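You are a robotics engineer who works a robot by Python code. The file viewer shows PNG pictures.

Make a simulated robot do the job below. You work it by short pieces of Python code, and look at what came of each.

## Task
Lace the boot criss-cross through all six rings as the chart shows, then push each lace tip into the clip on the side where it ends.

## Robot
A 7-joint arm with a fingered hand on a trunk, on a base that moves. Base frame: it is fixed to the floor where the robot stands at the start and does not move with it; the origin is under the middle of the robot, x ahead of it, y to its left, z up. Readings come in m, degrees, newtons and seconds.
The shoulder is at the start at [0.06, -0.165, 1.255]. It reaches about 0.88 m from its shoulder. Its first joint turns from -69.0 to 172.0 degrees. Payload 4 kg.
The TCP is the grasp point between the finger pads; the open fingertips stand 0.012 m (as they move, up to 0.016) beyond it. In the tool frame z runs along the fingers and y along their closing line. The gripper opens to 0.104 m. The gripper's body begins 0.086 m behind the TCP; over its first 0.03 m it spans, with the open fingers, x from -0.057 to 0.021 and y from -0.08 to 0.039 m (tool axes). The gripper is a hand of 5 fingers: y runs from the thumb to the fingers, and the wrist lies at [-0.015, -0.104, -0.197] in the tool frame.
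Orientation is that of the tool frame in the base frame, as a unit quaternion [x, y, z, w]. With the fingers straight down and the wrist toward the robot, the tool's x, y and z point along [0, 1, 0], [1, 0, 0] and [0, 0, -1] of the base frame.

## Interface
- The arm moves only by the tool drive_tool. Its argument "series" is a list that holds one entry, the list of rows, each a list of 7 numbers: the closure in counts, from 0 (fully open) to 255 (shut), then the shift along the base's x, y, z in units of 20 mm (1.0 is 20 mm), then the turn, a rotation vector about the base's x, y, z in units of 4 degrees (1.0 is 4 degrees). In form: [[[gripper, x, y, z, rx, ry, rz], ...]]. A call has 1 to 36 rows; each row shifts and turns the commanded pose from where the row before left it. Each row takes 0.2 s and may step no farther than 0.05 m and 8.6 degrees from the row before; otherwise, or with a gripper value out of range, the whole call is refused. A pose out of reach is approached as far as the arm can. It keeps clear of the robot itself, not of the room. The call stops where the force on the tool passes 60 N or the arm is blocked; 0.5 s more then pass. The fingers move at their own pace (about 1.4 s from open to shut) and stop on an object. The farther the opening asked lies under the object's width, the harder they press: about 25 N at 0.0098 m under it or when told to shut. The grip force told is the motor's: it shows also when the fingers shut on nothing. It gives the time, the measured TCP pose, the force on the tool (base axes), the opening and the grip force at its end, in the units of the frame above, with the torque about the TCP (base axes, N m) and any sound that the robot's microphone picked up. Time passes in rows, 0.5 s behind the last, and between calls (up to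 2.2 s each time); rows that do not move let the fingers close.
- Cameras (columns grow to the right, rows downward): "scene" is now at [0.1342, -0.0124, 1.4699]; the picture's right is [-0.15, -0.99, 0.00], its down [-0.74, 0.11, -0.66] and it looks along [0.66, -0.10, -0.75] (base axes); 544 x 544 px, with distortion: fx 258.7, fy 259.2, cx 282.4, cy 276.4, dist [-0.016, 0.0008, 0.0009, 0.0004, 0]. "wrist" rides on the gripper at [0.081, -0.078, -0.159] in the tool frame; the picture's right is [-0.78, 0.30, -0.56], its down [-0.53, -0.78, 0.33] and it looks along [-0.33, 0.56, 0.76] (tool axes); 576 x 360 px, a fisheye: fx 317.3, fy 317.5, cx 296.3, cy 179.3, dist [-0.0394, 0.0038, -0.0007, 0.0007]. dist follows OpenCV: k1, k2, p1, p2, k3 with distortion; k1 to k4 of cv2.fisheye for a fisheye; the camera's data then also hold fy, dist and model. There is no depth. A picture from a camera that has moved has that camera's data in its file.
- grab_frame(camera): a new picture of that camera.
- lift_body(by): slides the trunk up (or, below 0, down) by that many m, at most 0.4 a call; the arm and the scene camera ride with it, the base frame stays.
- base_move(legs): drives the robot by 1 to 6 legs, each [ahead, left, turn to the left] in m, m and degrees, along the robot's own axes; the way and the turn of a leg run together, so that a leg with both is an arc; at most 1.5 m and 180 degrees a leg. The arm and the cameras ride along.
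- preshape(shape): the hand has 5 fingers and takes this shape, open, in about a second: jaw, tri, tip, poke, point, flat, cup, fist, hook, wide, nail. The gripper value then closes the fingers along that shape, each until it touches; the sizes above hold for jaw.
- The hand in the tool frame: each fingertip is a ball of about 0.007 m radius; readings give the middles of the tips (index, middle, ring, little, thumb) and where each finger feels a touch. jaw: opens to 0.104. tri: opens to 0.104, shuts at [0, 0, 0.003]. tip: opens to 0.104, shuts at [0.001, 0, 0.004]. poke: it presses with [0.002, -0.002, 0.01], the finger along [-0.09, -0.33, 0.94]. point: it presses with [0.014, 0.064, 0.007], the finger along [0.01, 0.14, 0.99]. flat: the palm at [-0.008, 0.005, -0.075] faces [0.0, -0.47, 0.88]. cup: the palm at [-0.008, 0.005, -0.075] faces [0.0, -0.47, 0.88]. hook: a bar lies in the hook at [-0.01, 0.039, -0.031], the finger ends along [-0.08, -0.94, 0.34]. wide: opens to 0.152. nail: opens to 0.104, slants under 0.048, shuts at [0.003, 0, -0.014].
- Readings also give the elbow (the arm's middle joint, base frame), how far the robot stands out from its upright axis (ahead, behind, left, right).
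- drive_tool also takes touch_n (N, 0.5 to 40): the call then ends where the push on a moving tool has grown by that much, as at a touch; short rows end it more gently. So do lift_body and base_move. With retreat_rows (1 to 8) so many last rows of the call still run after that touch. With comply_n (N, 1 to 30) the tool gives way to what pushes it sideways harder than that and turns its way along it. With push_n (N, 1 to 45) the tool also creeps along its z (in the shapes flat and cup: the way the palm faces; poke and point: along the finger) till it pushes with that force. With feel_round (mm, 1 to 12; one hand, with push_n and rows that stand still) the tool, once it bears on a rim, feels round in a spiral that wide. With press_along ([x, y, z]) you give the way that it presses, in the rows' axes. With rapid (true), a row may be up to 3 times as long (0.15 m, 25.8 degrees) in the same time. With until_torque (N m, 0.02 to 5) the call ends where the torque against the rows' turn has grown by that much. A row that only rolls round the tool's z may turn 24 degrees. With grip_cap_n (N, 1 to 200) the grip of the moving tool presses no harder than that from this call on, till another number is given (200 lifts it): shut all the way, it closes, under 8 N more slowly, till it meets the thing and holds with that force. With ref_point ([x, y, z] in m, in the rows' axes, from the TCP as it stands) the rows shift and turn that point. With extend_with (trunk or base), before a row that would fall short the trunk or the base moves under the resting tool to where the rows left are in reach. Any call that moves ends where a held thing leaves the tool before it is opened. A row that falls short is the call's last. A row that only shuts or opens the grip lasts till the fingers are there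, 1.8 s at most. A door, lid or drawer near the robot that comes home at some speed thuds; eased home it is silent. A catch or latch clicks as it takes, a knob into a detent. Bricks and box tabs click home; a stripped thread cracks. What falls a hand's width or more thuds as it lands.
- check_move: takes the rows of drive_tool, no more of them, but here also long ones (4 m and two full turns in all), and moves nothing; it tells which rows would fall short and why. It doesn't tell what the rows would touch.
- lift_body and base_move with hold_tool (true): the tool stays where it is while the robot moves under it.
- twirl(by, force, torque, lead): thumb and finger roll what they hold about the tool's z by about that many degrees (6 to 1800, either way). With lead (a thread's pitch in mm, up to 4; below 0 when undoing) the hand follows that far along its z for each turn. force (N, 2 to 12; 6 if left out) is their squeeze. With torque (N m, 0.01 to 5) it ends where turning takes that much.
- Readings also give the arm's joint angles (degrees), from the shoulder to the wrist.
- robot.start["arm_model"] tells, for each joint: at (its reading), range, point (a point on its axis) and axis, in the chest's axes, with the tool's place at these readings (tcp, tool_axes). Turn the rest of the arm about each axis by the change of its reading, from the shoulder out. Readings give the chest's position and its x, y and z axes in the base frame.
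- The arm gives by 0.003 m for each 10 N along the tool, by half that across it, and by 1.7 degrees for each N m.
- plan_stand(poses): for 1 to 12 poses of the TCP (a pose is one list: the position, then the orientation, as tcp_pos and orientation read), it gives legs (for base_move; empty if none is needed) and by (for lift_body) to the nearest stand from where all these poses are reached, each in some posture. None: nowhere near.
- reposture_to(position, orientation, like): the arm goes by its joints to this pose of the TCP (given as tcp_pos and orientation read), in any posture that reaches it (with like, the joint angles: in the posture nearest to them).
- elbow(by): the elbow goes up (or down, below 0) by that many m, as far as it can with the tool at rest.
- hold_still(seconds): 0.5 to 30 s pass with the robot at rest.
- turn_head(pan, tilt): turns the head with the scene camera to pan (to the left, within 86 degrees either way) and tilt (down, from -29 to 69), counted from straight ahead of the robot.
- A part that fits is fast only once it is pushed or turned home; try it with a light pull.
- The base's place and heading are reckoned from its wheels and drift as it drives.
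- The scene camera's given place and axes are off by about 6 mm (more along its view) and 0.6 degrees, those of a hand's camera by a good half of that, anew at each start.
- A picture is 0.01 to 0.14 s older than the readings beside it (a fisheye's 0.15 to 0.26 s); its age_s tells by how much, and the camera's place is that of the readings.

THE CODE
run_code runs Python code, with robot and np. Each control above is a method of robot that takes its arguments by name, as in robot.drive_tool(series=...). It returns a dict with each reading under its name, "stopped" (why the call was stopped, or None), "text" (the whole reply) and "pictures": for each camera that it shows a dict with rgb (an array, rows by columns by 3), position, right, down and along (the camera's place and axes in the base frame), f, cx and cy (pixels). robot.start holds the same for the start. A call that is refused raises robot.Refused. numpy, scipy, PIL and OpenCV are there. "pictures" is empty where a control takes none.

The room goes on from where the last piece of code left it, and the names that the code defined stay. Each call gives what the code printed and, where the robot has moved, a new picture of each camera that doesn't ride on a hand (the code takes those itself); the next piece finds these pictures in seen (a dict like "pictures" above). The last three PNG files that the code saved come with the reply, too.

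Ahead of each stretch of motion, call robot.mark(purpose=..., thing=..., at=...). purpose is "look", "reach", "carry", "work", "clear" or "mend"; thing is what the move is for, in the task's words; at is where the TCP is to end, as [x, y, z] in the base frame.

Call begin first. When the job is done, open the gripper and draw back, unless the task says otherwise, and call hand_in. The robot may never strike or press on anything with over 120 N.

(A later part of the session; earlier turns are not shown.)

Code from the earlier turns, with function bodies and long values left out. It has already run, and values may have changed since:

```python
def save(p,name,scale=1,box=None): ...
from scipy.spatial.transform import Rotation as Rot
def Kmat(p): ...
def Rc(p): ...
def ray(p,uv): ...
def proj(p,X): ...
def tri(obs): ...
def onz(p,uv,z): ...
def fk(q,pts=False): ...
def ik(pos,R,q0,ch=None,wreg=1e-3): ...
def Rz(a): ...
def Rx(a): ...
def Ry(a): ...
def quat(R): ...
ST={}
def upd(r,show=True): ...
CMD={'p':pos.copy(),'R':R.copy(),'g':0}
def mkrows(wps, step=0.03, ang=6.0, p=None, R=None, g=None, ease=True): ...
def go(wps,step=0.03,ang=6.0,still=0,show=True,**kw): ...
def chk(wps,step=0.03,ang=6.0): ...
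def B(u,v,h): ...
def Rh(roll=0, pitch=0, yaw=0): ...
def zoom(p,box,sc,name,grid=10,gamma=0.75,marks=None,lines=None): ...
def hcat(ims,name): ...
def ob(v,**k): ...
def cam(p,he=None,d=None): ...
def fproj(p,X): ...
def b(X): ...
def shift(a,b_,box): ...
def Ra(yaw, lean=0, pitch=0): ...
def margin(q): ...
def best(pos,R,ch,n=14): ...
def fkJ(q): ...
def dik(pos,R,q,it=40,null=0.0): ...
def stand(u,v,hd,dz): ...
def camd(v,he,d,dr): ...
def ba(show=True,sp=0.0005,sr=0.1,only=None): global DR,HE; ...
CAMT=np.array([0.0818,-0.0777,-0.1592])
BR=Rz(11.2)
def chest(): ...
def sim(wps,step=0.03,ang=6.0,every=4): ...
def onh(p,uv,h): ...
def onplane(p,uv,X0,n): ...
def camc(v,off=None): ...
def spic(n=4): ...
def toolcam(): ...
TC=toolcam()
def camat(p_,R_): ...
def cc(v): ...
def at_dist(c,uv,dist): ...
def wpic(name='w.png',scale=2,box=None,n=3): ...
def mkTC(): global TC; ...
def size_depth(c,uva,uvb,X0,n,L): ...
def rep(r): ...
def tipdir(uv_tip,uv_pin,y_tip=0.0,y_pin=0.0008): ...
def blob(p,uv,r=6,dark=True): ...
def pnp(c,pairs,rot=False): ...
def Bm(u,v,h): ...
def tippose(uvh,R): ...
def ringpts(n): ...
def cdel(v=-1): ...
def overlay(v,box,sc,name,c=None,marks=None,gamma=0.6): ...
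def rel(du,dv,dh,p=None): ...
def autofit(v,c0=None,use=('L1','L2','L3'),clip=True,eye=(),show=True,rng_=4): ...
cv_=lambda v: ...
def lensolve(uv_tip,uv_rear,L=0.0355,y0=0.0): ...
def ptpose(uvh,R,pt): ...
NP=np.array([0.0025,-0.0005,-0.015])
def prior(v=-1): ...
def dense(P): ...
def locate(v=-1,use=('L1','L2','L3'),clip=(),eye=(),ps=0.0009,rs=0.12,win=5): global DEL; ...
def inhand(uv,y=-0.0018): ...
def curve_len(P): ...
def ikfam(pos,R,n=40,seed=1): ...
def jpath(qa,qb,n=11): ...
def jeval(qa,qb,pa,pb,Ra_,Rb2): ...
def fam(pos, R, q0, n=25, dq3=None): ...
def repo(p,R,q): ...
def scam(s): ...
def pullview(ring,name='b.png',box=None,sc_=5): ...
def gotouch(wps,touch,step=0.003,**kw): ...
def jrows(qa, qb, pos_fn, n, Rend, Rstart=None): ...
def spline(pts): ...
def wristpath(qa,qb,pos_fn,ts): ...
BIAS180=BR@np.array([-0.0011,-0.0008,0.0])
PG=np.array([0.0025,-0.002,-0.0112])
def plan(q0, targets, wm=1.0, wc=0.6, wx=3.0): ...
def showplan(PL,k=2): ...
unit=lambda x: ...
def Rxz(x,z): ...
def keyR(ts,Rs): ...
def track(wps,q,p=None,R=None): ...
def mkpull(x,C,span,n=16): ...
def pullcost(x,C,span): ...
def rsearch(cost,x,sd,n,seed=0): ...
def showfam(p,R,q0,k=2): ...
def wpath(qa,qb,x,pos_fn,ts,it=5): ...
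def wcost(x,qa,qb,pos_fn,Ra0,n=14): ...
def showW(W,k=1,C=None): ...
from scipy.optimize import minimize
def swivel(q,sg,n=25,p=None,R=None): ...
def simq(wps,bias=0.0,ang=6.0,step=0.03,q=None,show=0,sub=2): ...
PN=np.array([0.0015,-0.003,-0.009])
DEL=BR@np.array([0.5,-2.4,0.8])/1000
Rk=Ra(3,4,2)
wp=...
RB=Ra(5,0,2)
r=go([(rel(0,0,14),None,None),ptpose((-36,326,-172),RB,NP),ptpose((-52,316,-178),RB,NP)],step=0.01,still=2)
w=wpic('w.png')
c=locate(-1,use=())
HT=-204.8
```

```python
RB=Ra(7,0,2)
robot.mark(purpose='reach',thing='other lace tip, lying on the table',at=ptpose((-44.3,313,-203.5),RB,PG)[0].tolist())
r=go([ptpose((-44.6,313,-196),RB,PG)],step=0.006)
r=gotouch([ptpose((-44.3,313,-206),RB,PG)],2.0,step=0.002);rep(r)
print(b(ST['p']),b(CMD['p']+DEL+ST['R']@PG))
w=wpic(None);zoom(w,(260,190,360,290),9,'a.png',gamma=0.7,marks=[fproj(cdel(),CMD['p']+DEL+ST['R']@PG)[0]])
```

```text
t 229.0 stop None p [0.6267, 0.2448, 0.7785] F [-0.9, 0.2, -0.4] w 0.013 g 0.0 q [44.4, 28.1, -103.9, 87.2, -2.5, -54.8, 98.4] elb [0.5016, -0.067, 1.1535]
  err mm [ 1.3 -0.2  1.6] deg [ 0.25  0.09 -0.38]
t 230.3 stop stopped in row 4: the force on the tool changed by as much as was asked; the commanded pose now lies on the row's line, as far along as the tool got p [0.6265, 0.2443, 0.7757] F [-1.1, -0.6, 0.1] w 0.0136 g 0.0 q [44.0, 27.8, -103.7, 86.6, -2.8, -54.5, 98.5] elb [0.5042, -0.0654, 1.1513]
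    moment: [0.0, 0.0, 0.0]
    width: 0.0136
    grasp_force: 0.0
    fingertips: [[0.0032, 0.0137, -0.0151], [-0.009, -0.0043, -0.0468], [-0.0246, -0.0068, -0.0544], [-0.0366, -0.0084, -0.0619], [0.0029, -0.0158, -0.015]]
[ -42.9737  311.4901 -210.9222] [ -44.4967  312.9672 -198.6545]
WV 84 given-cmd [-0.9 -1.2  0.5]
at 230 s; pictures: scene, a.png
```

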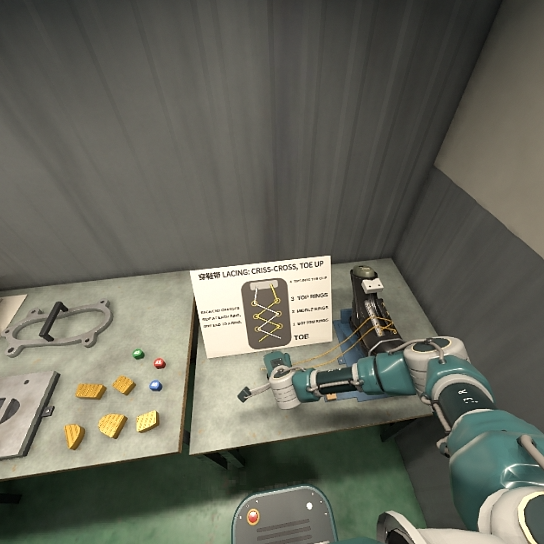

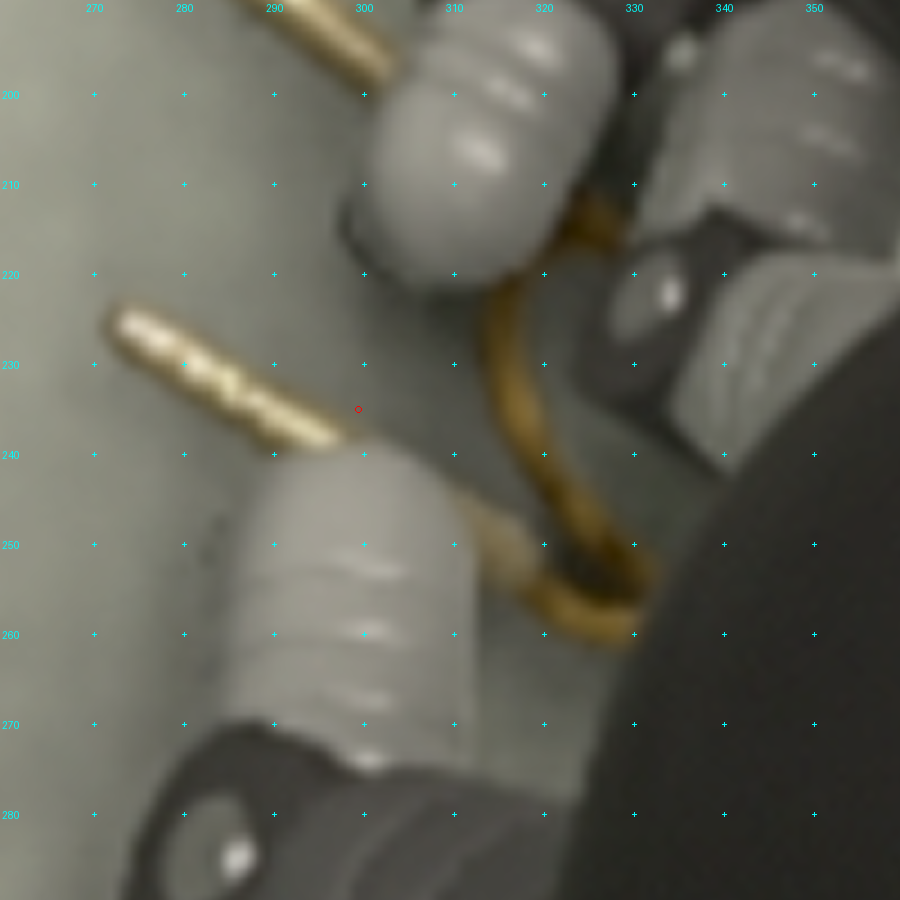

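```python
r=go([(rel(-1.0,0,-2.4),None,None)],step=0.002,still=1);rep(r);print(b(ST['p']))
r=go([(None,None,255)],still=3,grip_cap_n=3);rep(r);print(b(ST['p']))
w=wpic(None);zoom(w,(260,190,360,290),9,'a.png',gamma=0.7)
```

```text
t 231.0 stop None p [0.6264, 0.2432, 0.7752] F [-0.3, 0.3, 4.0] w 0.0123 g 0.0 q [43.7, 27.9, -103.6, 86.5, -3.3, -54.4, 98.7] elb [0.5029, -0.0644, 1.1513]
  err mm [ 1.9 -1.7  3.3] deg [ 0.2  -0.16 -0.22]
    moment: [0.0, -0.08, 0.0]
    width: 0.0123
    grasp_force: 0.0
    fingertips: [[0.003, 0.0136, -0.0128], [-0.009, -0.0043, -0.0468], [-0.0246, -0.0068, -0.0544], [-0.0366, -0.0084, -0.0619], [0.0029, -0.0158, -0.015]]
    touch: [[0.0029, 0.0226, -0.0089], -, -, -, -]
[ -43.2854  310.4305 -211.4222]
t 232.7 stop None p [0.6276, 0.2425, 0.7744] F [1.1, -0.4, 3.4] w 0.0 g 3.5 q [43.7, 27.9, -103.6, 86.5, -3.3, -54.4, 98.7] elb [0.5029, -0.0644, 1.1513]
  err mm [ 3.1 -2.4  2.5] deg [ 0.2  -0.16 -0.38]
    mean force: [0.38, -0.24, 3.5]
    moment: [0.02, -0.06, -0.01]
    width: 0.0
    grasp_force: 3.5
    fingertips: [[0.006, 0.0046, -0.0139], [-0.0092, -0.0045, -0.0519], [-0.0236, -0.0075, -0.06], [-0.0361, -0.0072, -0.0665], [0.0029, -0.01, -0.0149]]
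    touch: [[0.0034, 0.021, -0.0108], -, -, -, [0.0004, -0.0051, -0.0093]]
[ -42.2442  309.5108 -212.2222]
WV 85 given-cmd [ 1.1 -2.1  1.3]
at 233 s; pictures: scene, a.png
```

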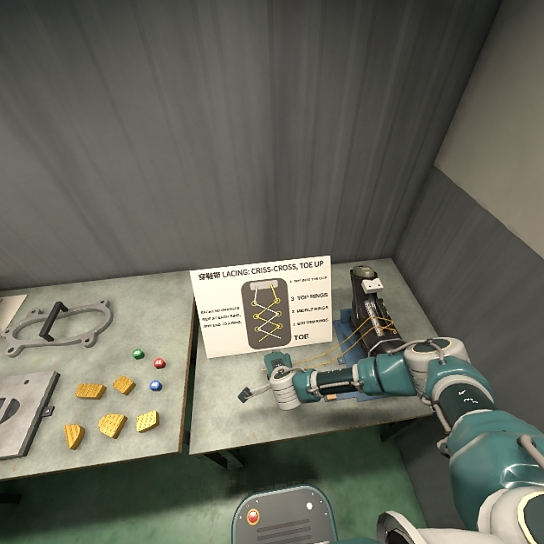

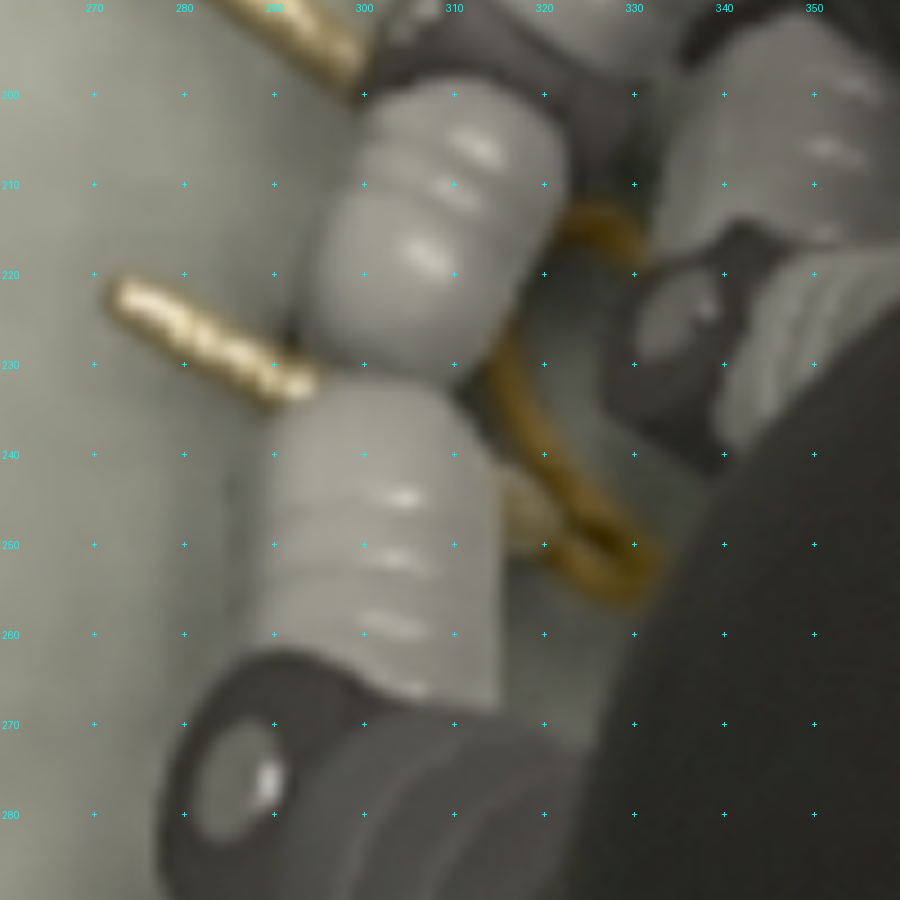

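```python
robot.mark(purpose='work',thing='other lace end, drawn straight to undo its curl',at=rel(-20,72,2).tolist())
r=go([(rel(-1,1,8),None,None,0.004),(rel(-8,15,12),None,None,0.008),(rel(-20,66,12),None,None,0.012)],still=2);rep(r);print(b(ST['p']))
w=wpic('w.png');s=spic(4);zoom(s,(230,320,400,410),6,'a.png',gamma=0.8,grid=20)
```

```text
t 235.3 stop None p [0.5932, 0.3051, 0.7857] F [0.8, -0.5, -0.4] w 0.0 g 2.9 q [42.0, 20.1, -102.5, 86.3, -2.3, -62.1, 97.6] elb [0.4975, -0.0241, 1.1325]
  err mm [ 1.1 -0.6  1.8] deg [ 0.25  0.09 -0.38]
    mean force: [-0.32, -0.26, -0.04]
    moment: [0.0, 0.01, 0.0]
    width: 0.0
    grasp_force: 2.9
    fingertips: [[0.006, 0.0046, -0.0139], [-0.0088, -0.0038, -0.053], [-0.0236, -0.0075, -0.06], [-0.0362, -0.0072, -0.0664], [0.0029, -0.01, -0.0149]]
    touch: [[0.0002, -0.0012, -0.0081], -, -, -, [0.001, -0.004, -0.0079]]
[ -63.83    377.6002 -200.9222]
WV 86 given-cmd [ 0.5 -0.5 -0.3]
at 235 s; pictures: scene, w.png, a.png
```

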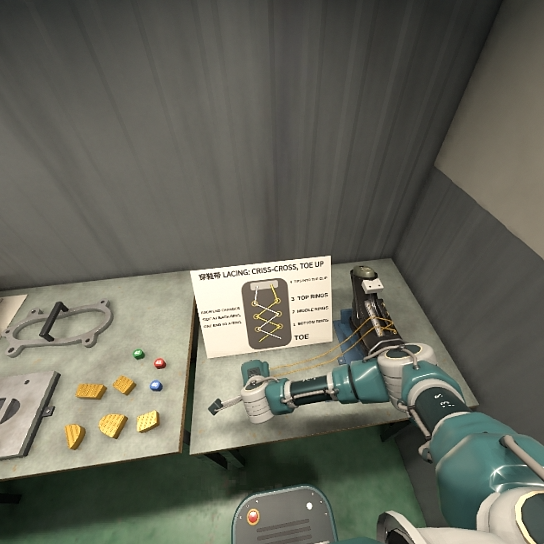

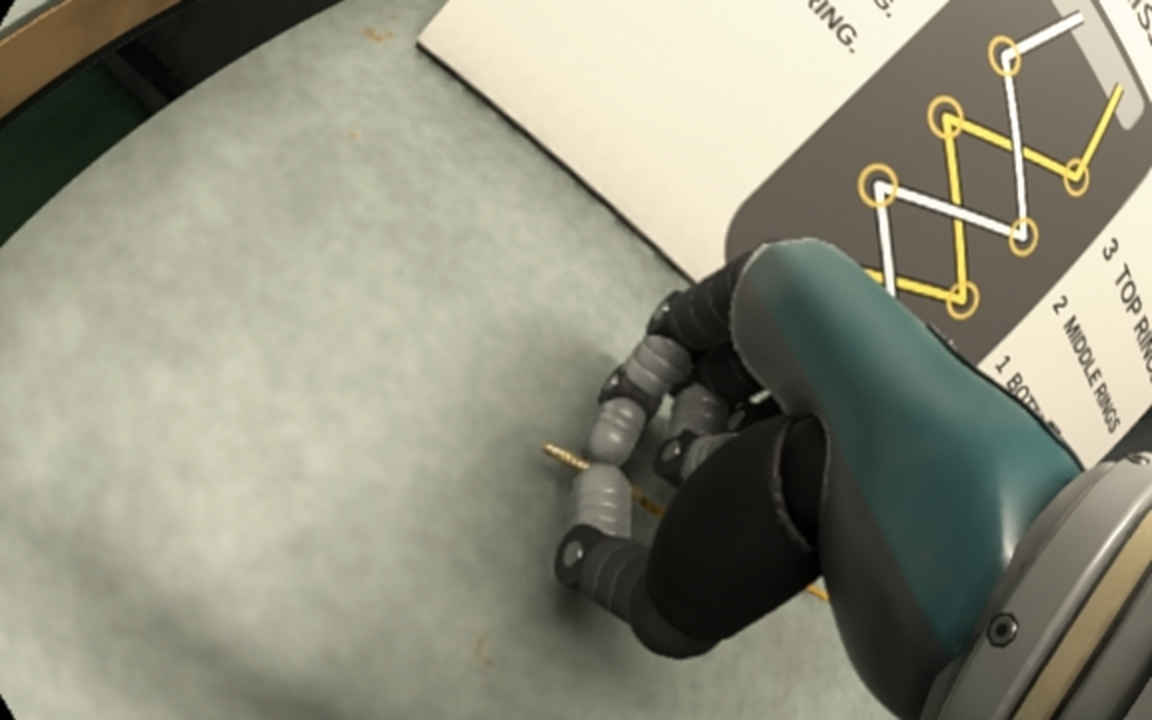

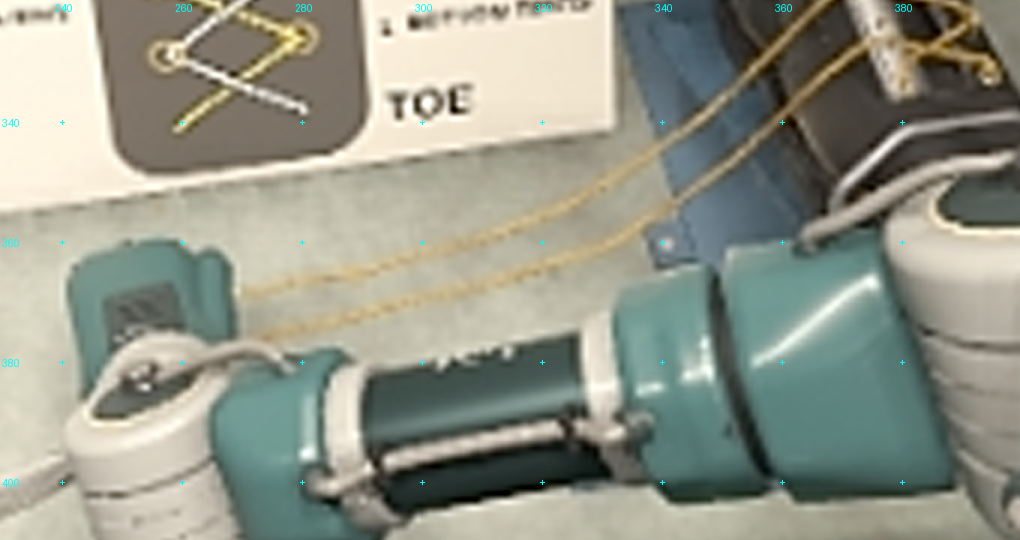

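```python
T_=inhand((272,222.7),-0.0026)
robot.mark(purpose='reach',thing='rear of the other lace tip',at=rel(0,-6,-11).tolist())
r=go([(rel(-1,7,-8.5),None,None,0.005),(rel(-1,8,-10.5),None,None,0.002),(None,None,226)],still=2);rep(r);print(b(ST['p']))
r=go([(rel(1.2,-13.5,1.0),None,None,0.005)],still=2);rep(r);print(b(ST['p']))
w=wpic(None);zoom(w,(240,190,360,290),8,'a.png',gamma=0.7,marks=[fproj(cdel(),CMD['p']+DEL+ST['R']@PG)[0]])
```

```text
in hand [20.  -2.6 -8. ]
t 237.7 stop None p [0.5905, 0.3129, 0.7745] F [0.0, 0.4, 0.2] w 0.0129 g 0.1 q [41.0, 18.3, -102.3, 83.5, -3.0, -61.3, 97.9] elb [0.4967, -0.014, 1.126]
  err mm [ 0.9 -0.5  1.1] deg [ 0.25  0.09 -0.38]
    mean force: [-0.12, 0.31, -0.02]
    moment: [-0.02, -0.01, -0.02]
    width: 0.0129
    grasp_force: 0.1
    fingertips: [[0.0044, 0.0148, -0.0141], [-0.0096, -0.0039, -0.0473], [-0.0255, -0.0079, -0.0566], [-0.0367, -0.009, -0.062], [0.0032, -0.0138, -0.0152]]
[ -64.9636  385.7761 -212.1222]
t 239.0 stop None p [0.5941, 0.2981, 0.7754] F [0.0, 0.1, -0.3] w 0.0129 g 0.1 q [41.8, 20.3, -103.2, 84.9, -3.0, -60.6, 98.6] elb [0.496, -0.0231, 1.1292]
  err mm [ 0.7 -2.3  1. ] deg [ 0.25  0.09 -0.38]
    mean force: [-0.23, -0.07, 0.29]
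    moment: [-0.01, -0.02, 0.0]
    width: 0.0129
    grasp_force: 0.1
    fingertips: [[0.0044, 0.0148, -0.0141], [-0.0096, -0.0039, -0.0473], [-0.0255, -0.0079, -0.0566], [-0.0367, -0.009, -0.062], [0.0032, -0.0138, -0.0152]]
[ -64.3068  370.5587 -211.2222]
WV 87 given-cmd [-0.8 -0.5 -0. ]
at 239 s; pictures: scene, a.png
```

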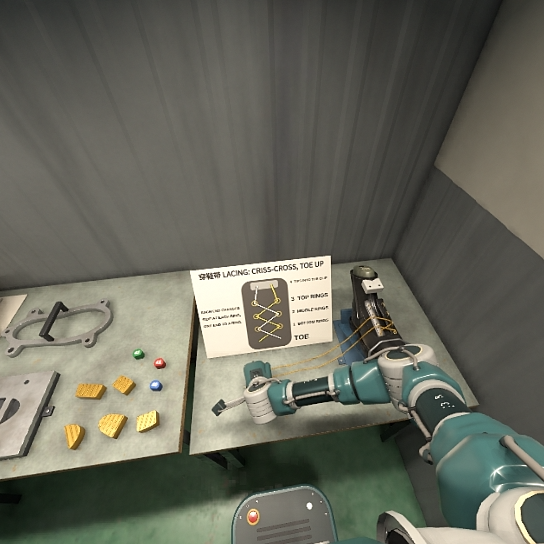

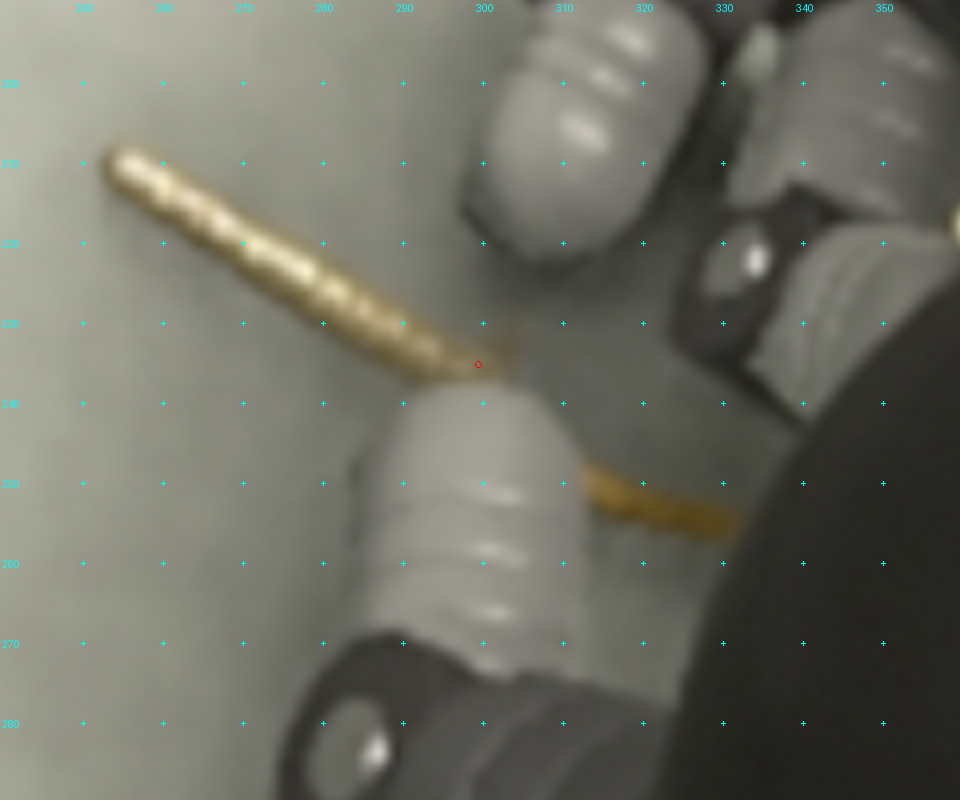

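```python
def onz_tool(uv,z): 
    T=onplane(TC,uv,np.array([0,0,z]),np.array([0,0,1.]));print('tool',np.round(T*1000,1));return T
T1=onz_tool((253,209),-0.0072);T2=onz_tool((293,234),-0.0072)
dx=(T1[0]-0.0335)*1000;print(dx)
r=go([(CMD['p']+ST['R']@np.array([dx/1000,0,0.0016]),None,None,0.002)],still=1);rep(r);print(b(ST['p']))
r=go([(None,None,255)],still=3,grip_cap_n=3);rep(r);print(b(ST['p']))
w=wpic(None);zoom(w,(240,190,360,290),8,'a.png',gamma=0.7)
```

```text
tool [33.3 -1.1 -7.2]
tool [ 4.6 -1.5 -7.2]
-0.1860132528720762
t 239.5 stop None p [0.5937, 0.2997, 0.7736] F [-0.5, 0.1, 0.0] w 0.0129 g 0.1 q [41.6, 20.2, -103.2, 84.6, -3.1, -60.5, 98.7] elb [0.4965, -0.024, 1.1289]
  err mm [ 0.2 -0.5  0.8] deg [ 0.25  0.09 -0.38]
    moment: [0.04, -0.01, 0.01]
    width: 0.0129
    grasp_force: 0.1
    fingertips: [[0.0044, 0.0148, -0.0141], [-0.0096, -0.0039, -0.0473], [-0.0255, -0.0079, -0.0566], [-0.0367, -0.009, -0.062], [0.0032, -0.0138, -0.0152]]
[ -64.3884  372.2059 -213.0222]
t 241.1 stop None p [0.5937, 0.2998, 0.774] F [0.4, -0.1, 0.8] w 0.0 g 3.2 q [41.7, 20.2, -103.2, 84.7, -3.1, -60.5, 98.7] elb [0.4996, -0.0227, 1.1319]
  err mm [ 0.2 -0.4  1.2] deg [ 0.25  0.09 -0.38]
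    mean force: [0.12, -0.14, 0.33]
    moment: [-0.02, -0.01, 0.01]
    width: 0.0
    grasp_force: 3.2
    fingertips: [[0.0037, 0.0046, -0.0127], [-0.0078, -0.003, -0.0517], [-0.0241, -0.007, -0.0606], [-0.0366, -0.0067, -0.0656], [0.0025, -0.0097, -0.0155]]
    touch: [[-0.0003, 0.0004, -0.0072], -, -, -, [0.0001, -0.0049, -0.0074]]
[ -64.369   372.304  -212.6222]
WV 88 given-cmd [-1.3  0.2  1. ]
at 241 s; pictures: scene, a.png
```

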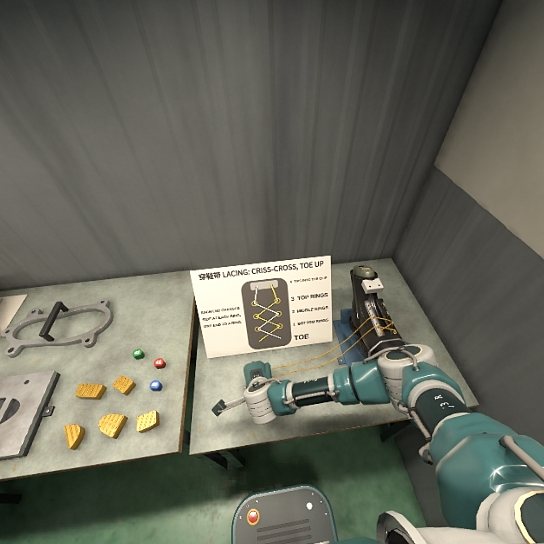

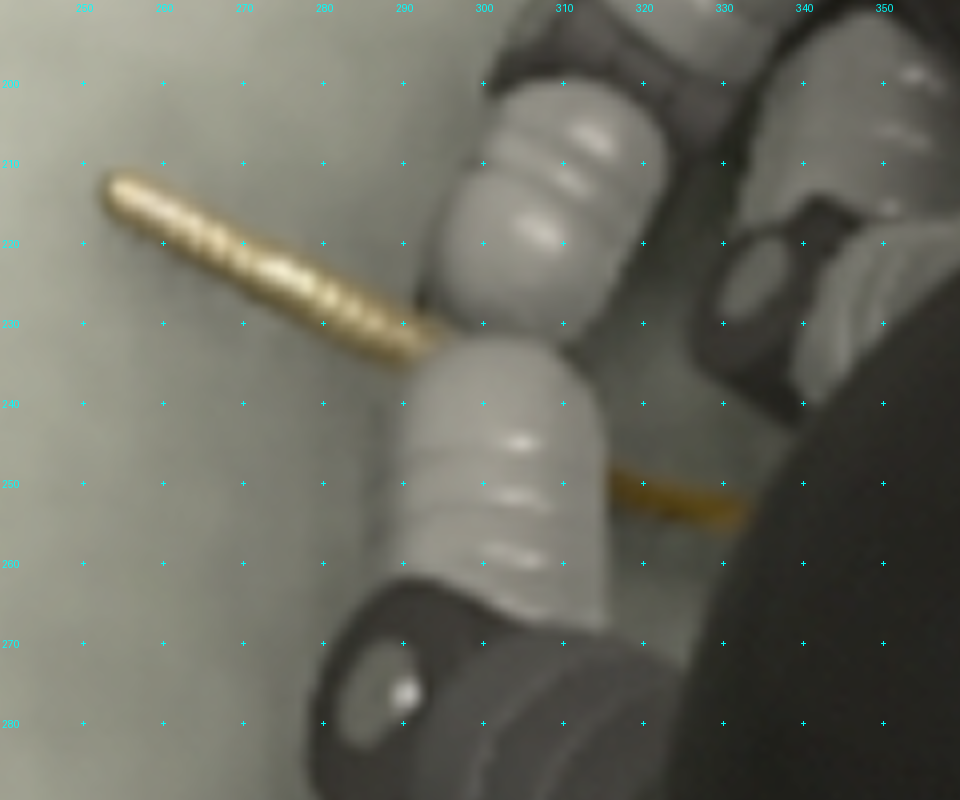

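```python
o,Rb_=chest();qa=ST['q'].copy();Tp=np.array([0.0333,-0.0025,-0.008])
BIAS=BIAS180;DEL=BIAS180+BR@np.array([0.0015,0,0])
RA=Ra(195,-12,6);pA=ptpose((-8,8,30),RA,Tp)[0];print(b(pA))
F=fam(pA,RA,np.array([82,55,-110,77,-70,90,15.]));F.sort(key=lambda q:q[2])
for q in F[::2]: print(np.round(q).astype(int),round(margin(q)))
qb=min(F,key=lambda q:abs(q[2]+108))
pf=spline([CMD['p'],Bm(-64,355,-150),Bm(-60,280,-30),Bm(-45,180,55),Bm(-25,95,55),pA])
def wcost2(x,qa,qb,pos_fn,Ra0,n=14):
    W=wpath(qa,qb,x,pos_fn,np.linspace(0,1,n+1)[1:],3);c=0;qp=qa;Rp=Ra0
    for p,R,q,P in W:
        g=-R[2]
        c+=400*max(0,g[0]-0.1-0.5*max(g[2],0))**2+400*max(0,-g[2])**2*(g[0]>-0.5)
        c+=max(0,-215-b(p+R@CAMT)[1])**2*0.01+max(0,-180-b(P[5])[1])**2*0.01+max(0,15-margin(q))**2*0.2+max(0,-110-b(p+R@CAMT)[2])**2*0.01
        c+=0.02*np.exp(-(q[5]/18)**2)*max(0,abs(q[4])-25)**2
        c+=np.sum((q-qp)**2)*0.002+np.degrees(Rot.from_matrix(R@Rp.T).magnitude())**2*0.004;qp=q;Rp=R
    return c
res=minimize(wcost2,np.zeros(12),args=(qa,qb,pf,ST['R']),method='L-BFGS-B',options=dict(maxiter=35,eps=0.05));print(res.fun,np.round(res.x))
xW=res.x;W=wpath(qa,qb,xW,pf,np.linspace(0,1,31)[1:]);showW(W,1,Bm(-30,20,0))
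```

```text
[-19.5196  41.222   27.9246]
[ 104   40 -145   78  -52   80   -2] 2
[  97   45 -132   78  -61   86    3] 15
[  89   49 -117   78  -69   92    5] 23
[  80   51 -102   78  -77   98    7] 17
[ 71  51 -88  78 -84 105   8] 10
[ 62  50 -73  78 -91 111   9] 4
17.75058587425019 [-7.  4.  5.  3. -8.  9. 16.  9. -3. 10. 18. 10.]
0 [ -64  369 -198] [  44   24 -105   89   -5  -55   96] x [-0.24  0.97  0.03] z [ 0.05  0.04 -1.  ] cam [-167  423  -41] wr [-172  321   -8] span 0.403
1 [ -64  365 -182] [  46   28 -106   93   -7  -49   93] x [-0.36  0.93  0.05] z [ 0.07  0.08 -0.99] cam [-177  402  -27] wr [-169  299    4] span 0.392
2 [ -64  361 -166] [  48   31 -107   96   -8  -43   91] x [-0.47  0.88  0.05] z [ 0.08  0.1  -0.99] cam [-184  380  -14] wr [-165  279   15] span 0.381
3 [ -64  355 -151] [  50   34 -108   98  -10  -38   88] x [-0.57  0.82  0.05] z [ 0.1   0.13 -0.99] cam [-190  359   -2] wr [-160  259   26] span 0.369
4 [ -64  349 -136] [  53   37 -109  100  -12  -32   85] x [-0.66  0.75  0.04] z [ 0.12  0.16 -0.98] cam [-194  336    9] wr [-154  241   37] span 0.358
5 [ -64  343 -122] [  55   40 -110  101  -14  -26   83] x [-0.74  0.68  0.03] z [ 0.13  0.18 -0.98] cam [-196  314   18] wr [-147  223   47] span 0.346
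6 [ -63  335 -108] [  58   43 -111  102  -15  -19   80] x [-0.8   0.59  0.  ] z [ 0.14  0.2  -0.97] cam [-197  291   28] wr [-140  205   58] span 0.334
7 [-63 327 -94] [  60   45 -112  103  -17  -13   78] x [-0.86  0.51 -0.02] z [ 0.16  0.22 -0.96] cam [-196  268   36] wr [-131  188   68] span 0.322
8 [-62 318 -80] [  62   47 -113  103  -19   -7   76] x [-0.91  0.41 -0.05] z [ 0.17  0.24 -0.96] cam [-193  245   45] wr [-122  172   79] span 0.310
9 [-62 308 -67] [  65   49 -113  103  -20    0   73] x [-0.94  0.32 -0.09] z [ 0.18  0.26 -0.95] cam [-189  221   53] wr [-111  156   90] span 0.298
10 [-61 298 -54] [  67   51 -114  103  -22    7   71] x [-0.97  0.22 -0.12] z [ 0.18  0.28 -0.94] cam [-183  199   62] wr [-100  142  101] span 0.285
11 [-61 288 -40] [  69   53 -114  103  -24   13   69] x [-0.98  0.12 -0.16] z [ 0.19  0.3  -0.93] cam [-175  176   71] wr [-89 128 113] span 0.273
12 [-60 278 -27] [  72   54 -114  102  -26   20   66] x [-0.98  0.02 -0.19] z [ 0.19  0.32 -0.93] cam [-166  154   80] wr [-77 115 126] span 0.261
13 [-59 267 -14] [  74   55 -114  101  -27   26   64] x [-0.97 -0.09 -0.23] z [ 0.19  0.33 -0.92] cam [-156  133   90] wr [-65 104 139] span 0.249
14 [-58 256  -1] [  76   56 -114  100  -29   33   62] x [-0.95 -0.19 -0.26] z [ 0.19  0.35 -0.92] cam [-144  114  101] wr [-52  94 153] span 0.238
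15 [-57 244  11] [  78   56 -114   99  -31   39   59] x [-0.91 -0.29 -0.3 ] z [ 0.18  0.36 -0.92] cam [-131   95  111] wr [-40  86 168] span 0.226
16 [-55 233  22] [  80   56 -113   98  -33   46   57] x [-0.86 -0.39 -0.32] z [ 0.18  0.36 -0.91] cam [-117   77  122] wr [-28  78 182] span 0.215
17 [-53 220  33] [  82   57 -113   96  -35   52   54] x [-0.8  -0.48 -0.35] z [ 0.17  0.37 -0.91] cam [-102   60  133] wr [-16  72 196] span 0.204
18 [-51 207  42] [  83   57 -112   95  -37   57   51] x [-0.74 -0.57 -0.36] z [ 0.17  0.37 -0.91] cam [-87  45 144] wr [ -5  66 210] span 0.193
19 [-48 193  49] [  85   56 -112   93  -39   63   48] x [-0.66 -0.65 -0.37] z [ 0.16  0.36 -0.92] cam [-71  30 155] wr [  6  62 222] span 0.181
20 [-45 179  55] [  86   56 -111   92  -42   68   45] x [-0.58 -0.72 -0.38] z [ 0.16  0.35 -0.92] cam [-56  17 164] wr [ 16  57 233] span 0.169
21 [-41 163  59] [  87   56 -111   90  -44   72   42] x [-0.5  -0.78 -0.38] z [ 0.16  0.34 -0.93] cam [-40   4 172] wr [ 25  53 243] span 0.155
22 [-37 147  61] [  88   55 -111   88  -47   76   38] x [-0.41 -0.84 -0.37] z [ 0.16  0.33 -0.93] cam [-25  -8 179] wr [ 32  49 250] span 0.142
23 [-33 131  62] [  88   55 -110   87  -51   80   34] x [-0.31 -0.88 -0.35] z [ 0.16  0.32 -0.94] cam [-10 -18 185] wr [ 39  46 255] span 0.127
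24 [-29 115  60] [  88   54 -110   85  -54   83   30] x [-0.22 -0.92 -0.33] z [ 0.15  0.3  -0.94] cam [  4 -28 189] wr [ 45  43 258] span 0.112
25 [-26  99  56] [  88   54 -110   84  -58   86   25] x [-0.12 -0.95 -0.3 ] z [ 0.14  0.28 -0.95] cam [ 18 -35 190] wr [ 50  41 258] span 0.097
26 [-23  84  51] [  88   53 -110   82  -61   89   21] x [-0.02 -0.96 -0.27] z [ 0.13  0.27 -0.95] cam [ 32 -41 190] wr [ 55  40 256] span 0.082
27 [-22  69  44] [  87   52 -110   81  -65   91   16] x [ 0.08 -0.97 -0.24] z [ 0.11  0.25 -0.96] cam [ 45 -45 187] wr [ 59  41 251] span 0.067
28 [-20  55  36] [  86   51 -110   79  -69   93   11] x [ 0.18 -0.96 -0.21] z [ 0.08  0.23 -0.97] cam [ 57 -47 183] wr [ 63  41 243] span 0.051
29 [-19  41  28] [  85   50 -110   78  -73   95    7] x [ 0.27 -0.94 -0.18] z [ 0.05  0.2  -0.98] cam [ 70 -48 177] wr [ 67  43 234] span 0.037
at 241 s; pictures: none, as the robot has not moved
```

```python
wps=[(rel(0,0,5),None,None)]+[(p,R,None) for p,R,q,P in W]
for bs in (0,2):
    q,em,Q=simq(wps,bs,ang=8);print(bs,np.round(q),em,np.abs(np.diff(Q,axis=0)).max())
rows=mkrows(wps,0.03,8)[0];ck=robot.check_move(series=[rows[:36]])['text'];print(len(rows),ck)
if ck.startswith('every row'):
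    robot.mark(purpose='carry',thing='lace tip from the bottom left ring, to the middle right ring',at=pA.tolist())
    r=go(wps,ang=8,still=2);rep(r)
    w=wpic('w.png');s=spic(3);zoom(s,(300,260,440,390),7,'b.png',gamma=0.8,grid=20)
    overlay(-1,(200,150,380,300),6,'a.png')
```

```text
0 [  89.   49. -117.   78.  -69.   92.    6.] 1.674291567895425e-09 6.8700552730099815
2 [  88.   49. -114.   78.  -71.   94.    6.] 1.6815329237277513e-09 6.524976397872017
31 every row is in reach
fingertips at the last pose, as now bent (base frame): [[0.7, -0.025, 1.027], [0.701, -0.019, 1.069], [0.698, -0.005, 1.079], [0.692, 0.004, 1.087], [0.712, -0.017, 1.031]]
t 248.0 stop None p [0.7041, -0.0174, 1.0152] F [-0.2, 0.3, -1.1] w 0.0 g 2.8 q [87.8, 49.2, -114.3, 77.7, -70.8, 93.7, 6.1] elb [0.5486, -0.1621, 1.3626]
  err mm [ 2.  -1.1  0.7] deg [-0.03  0.34 -0.06]
    mean force: [0.28, -0.57, -0.08]
    moment: [0.0, 0.01, 0.01]
    width: 0.0
    grasp_force: 2.8
    fingertips: [[0.0037, 0.0046, -0.0127], [-0.0084, -0.0033, -0.0532], [-0.0249, -0.0078, -0.0613], [-0.0361, -0.0074, -0.0669], [0.0032, -0.0103, -0.0141]]
    touch: [[0.0004, 0.0001, -0.0068], -, -, -, [-0.0003, -0.0035, -0.0067]]
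WV 89 given-cmd [ 1.5 -0.4  0.8]
at 249 s; pictures: scene, w.png, b.png, a.png
```

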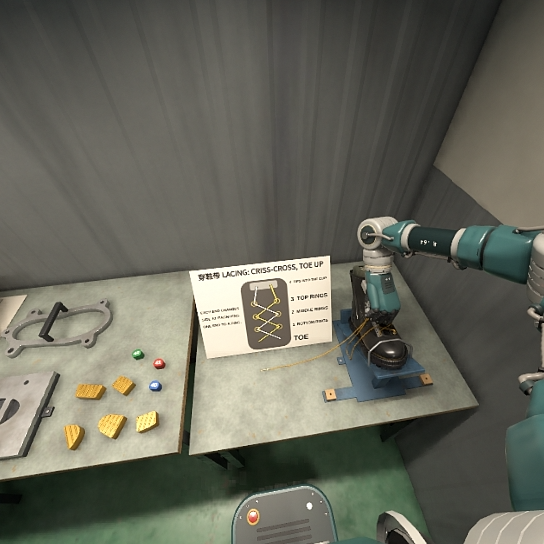

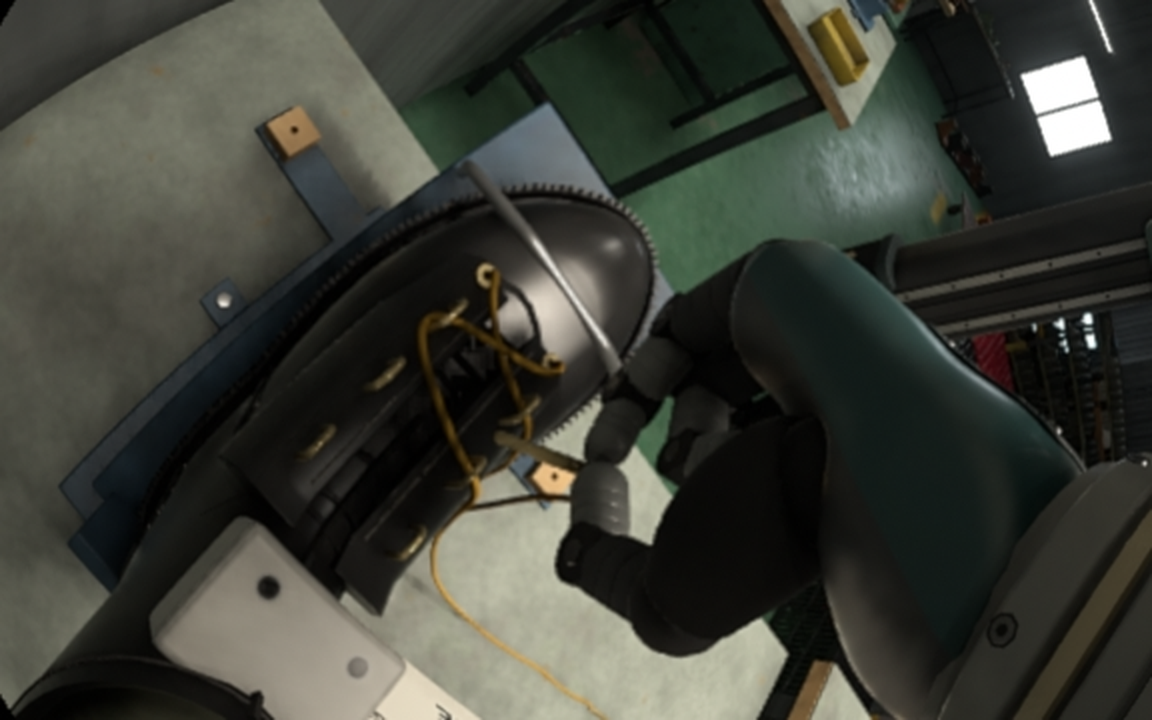

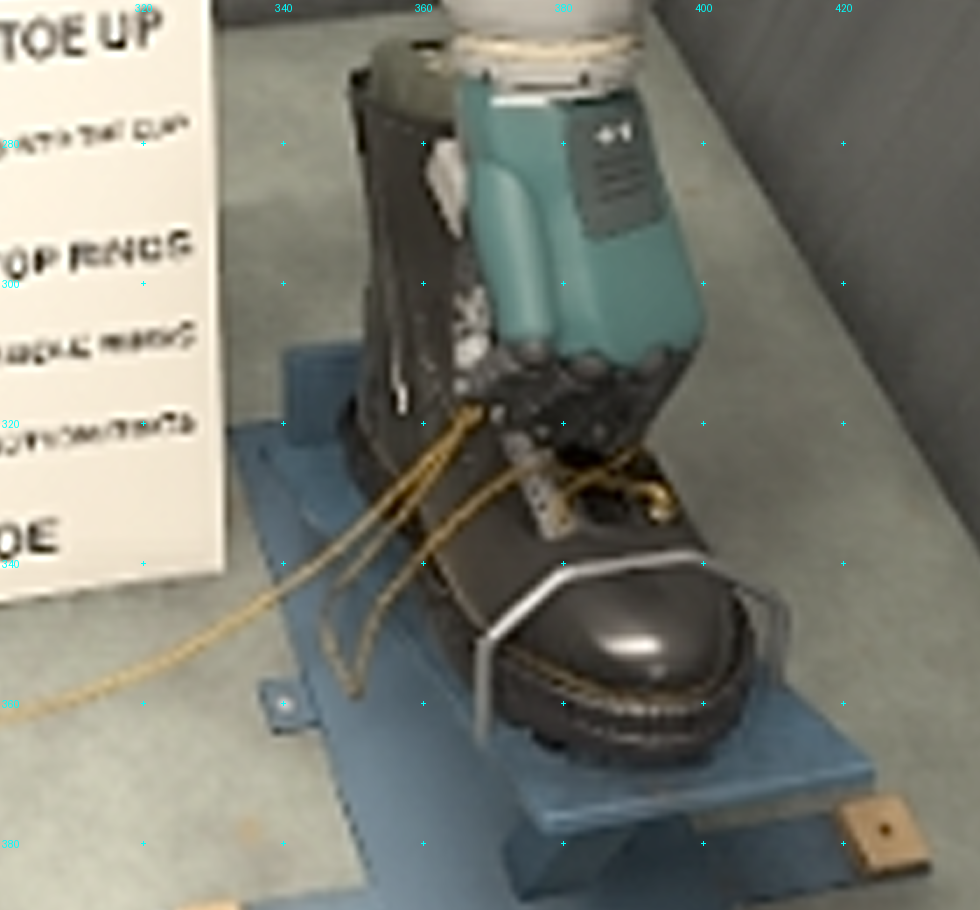

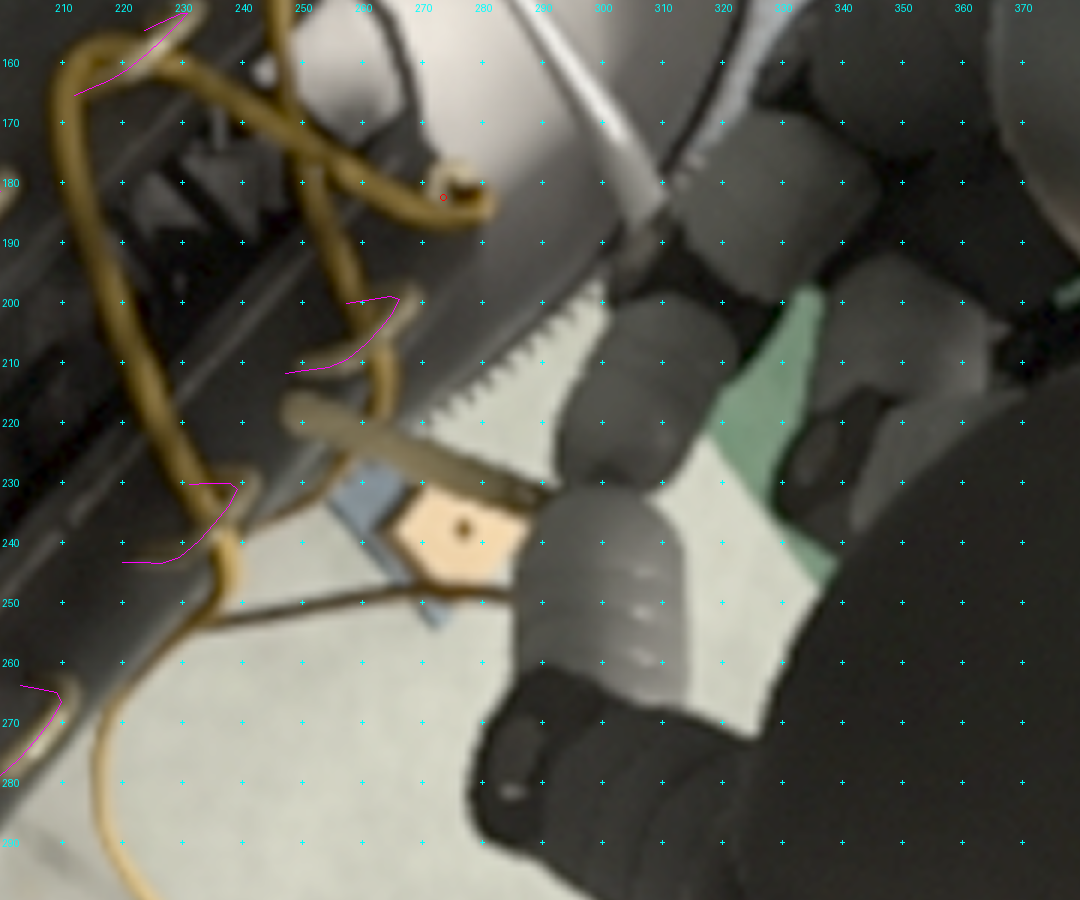

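```python
c=locate(-1,use=('R1','R2','R3','L3'),clip=(),eye=[('ER',(243.2,137)),('EL',(275.3,180.7)),('CR',(134,293.5)),('CL',(178.7,333.5))],ps=0.002)
overlay(-1,(130,120,330,300),5,'a.png',c=c)
for y in (-0.001,-0.002,-0.003,-0.004): T_=inhand((247.7,217.5),y);print(b(CMD['p']+DEL+ST['R']@T_))
inhand((288,232.3),-0.002)
s=spic(6);zoom(s,(350,300,400,340),18,'b.png',gamma=0.6,grid=10,marks=[proj(scam(s),CMD['p']+DEL+ST['R']@inhand((247.7,217.5),y)) for y in (-0.001,-0.004)])
```

```text
DEL [ 1.6 -0.6 -0.9] vs prior [ 1.2  0.7 -1.7] rms 0.67 NP [-17.4  35.4  41.3]
in hand [29.8 -1.   6.3]
[-8.5716 13.9489 15.5221]
in hand [30.5 -2.   4.1]
[-7.5131 13.1094 17.604 ]
in hand [31.2 -3.   1.9]
[-6.4546 12.27   19.6858]
in hand [31.9 -4.  -0.2]
[-5.3961 11.4305 21.7676]
in hand [ 7.8 -2.  -6.7]
in hand [29.8 -1.   6.3]
in hand [31.9 -4.  -0.2]
at 249 s; pictures: a.png, b.png
```

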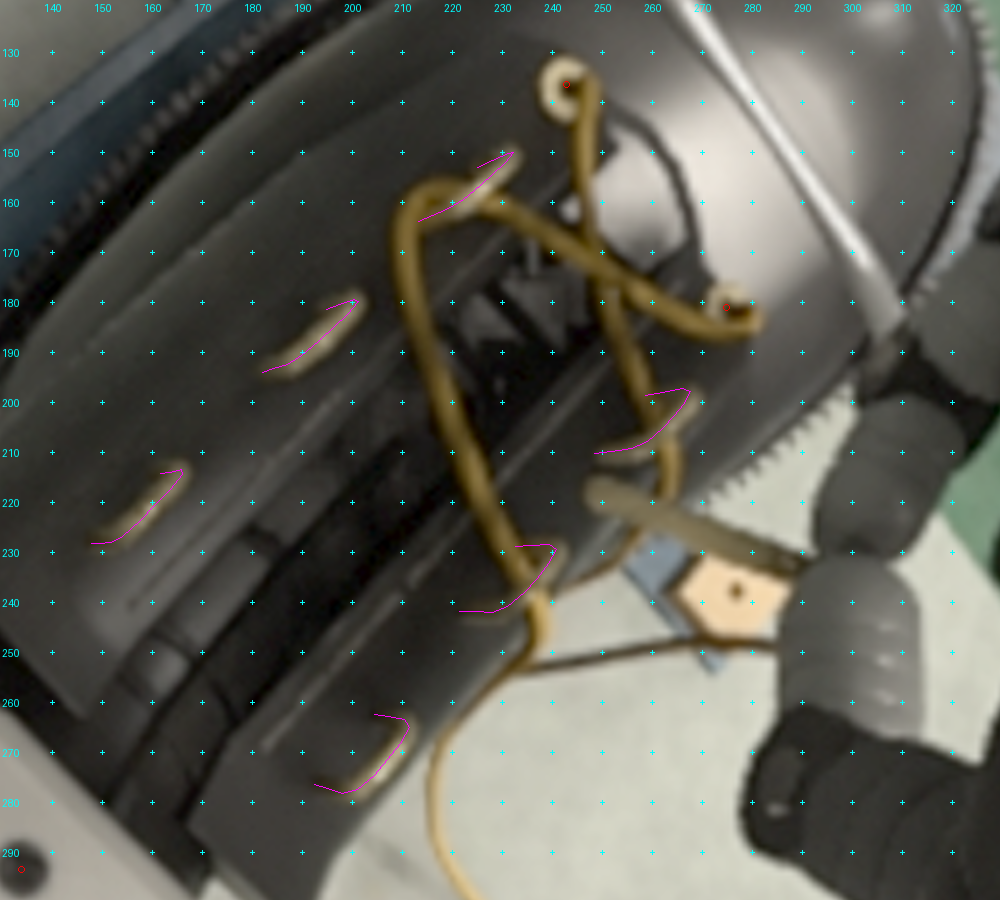

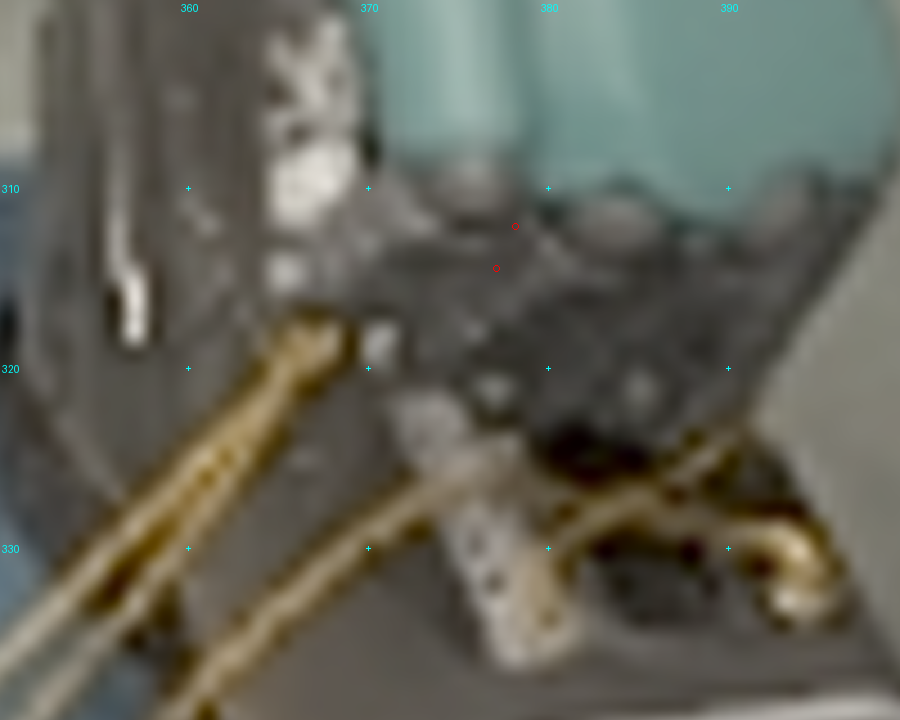

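```python
Tp=inhand((247.7,217.5),-0.0025)
R1_=Ra(193,-4,6)
wp=[ptpose((-4,0,12),Ra(194,-7,6),Tp),ptpose((-1.5,-12.5,2.5),R1_,Tp)]
print(b(wp[-1][0]+DEL+R1_@PN))
robot.mark(purpose='work',thing='lace tip, through the middle right ring',at=ptpose((0,-11,-2),Ra(180,5,6),PN)[0].tolist())
r=go(wp,step=0.007,ang=3,still=2);rep(r)
w=wpic('w.png')
c=locate(-1,use=('R1','R2','R3'),ps=0.002)
overlay(-1,(200,160,330,290),8,'a.png',c=c)
```

```text
in hand [30.9 -2.5  3. ]
[-8.8532 15.3606 15.8354]
t 250.5 stop None p [0.7135, -0.0382, 0.9944] F [0.5, -0.3, -0.8] w 0.0 g 3.4 q [86.7, 47.8, -116.3, 75.9, -75.4, 91.7, 11.1] elb [0.551, -0.1558, 1.3553]
  err mm [0.3 0.2 0.2] deg [0.01 0.3  0.14]
    mean force: [0.56, -0.31, -0.1]
    moment: [0.02, 0.01, -0.01]
    width: 0.0
    grasp_force: 3.4
    fingertips: [[0.0037, 0.0046, -0.0127], [-0.0084, -0.0033, -0.0532], [-0.0249, -0.0078, -0.0613], [-0.0361, -0.0074, -0.0669], [0.0032, -0.0103, -0.0141]]
    touch: [[-0.0002, -0.0004, -0.0069], -, -, -, [-0.0002, -0.0038, -0.0072]]
WV 90 given-cmd [ 1.3  1.4 -0.1]
DEL [ 1.6  0.7 -0.4] vs prior [ 1.4  0.1 -0.3] rms 0.91 NP [-11.5  14.7  22. ]
at 250 s; pictures: scene, w.png, a.png
```

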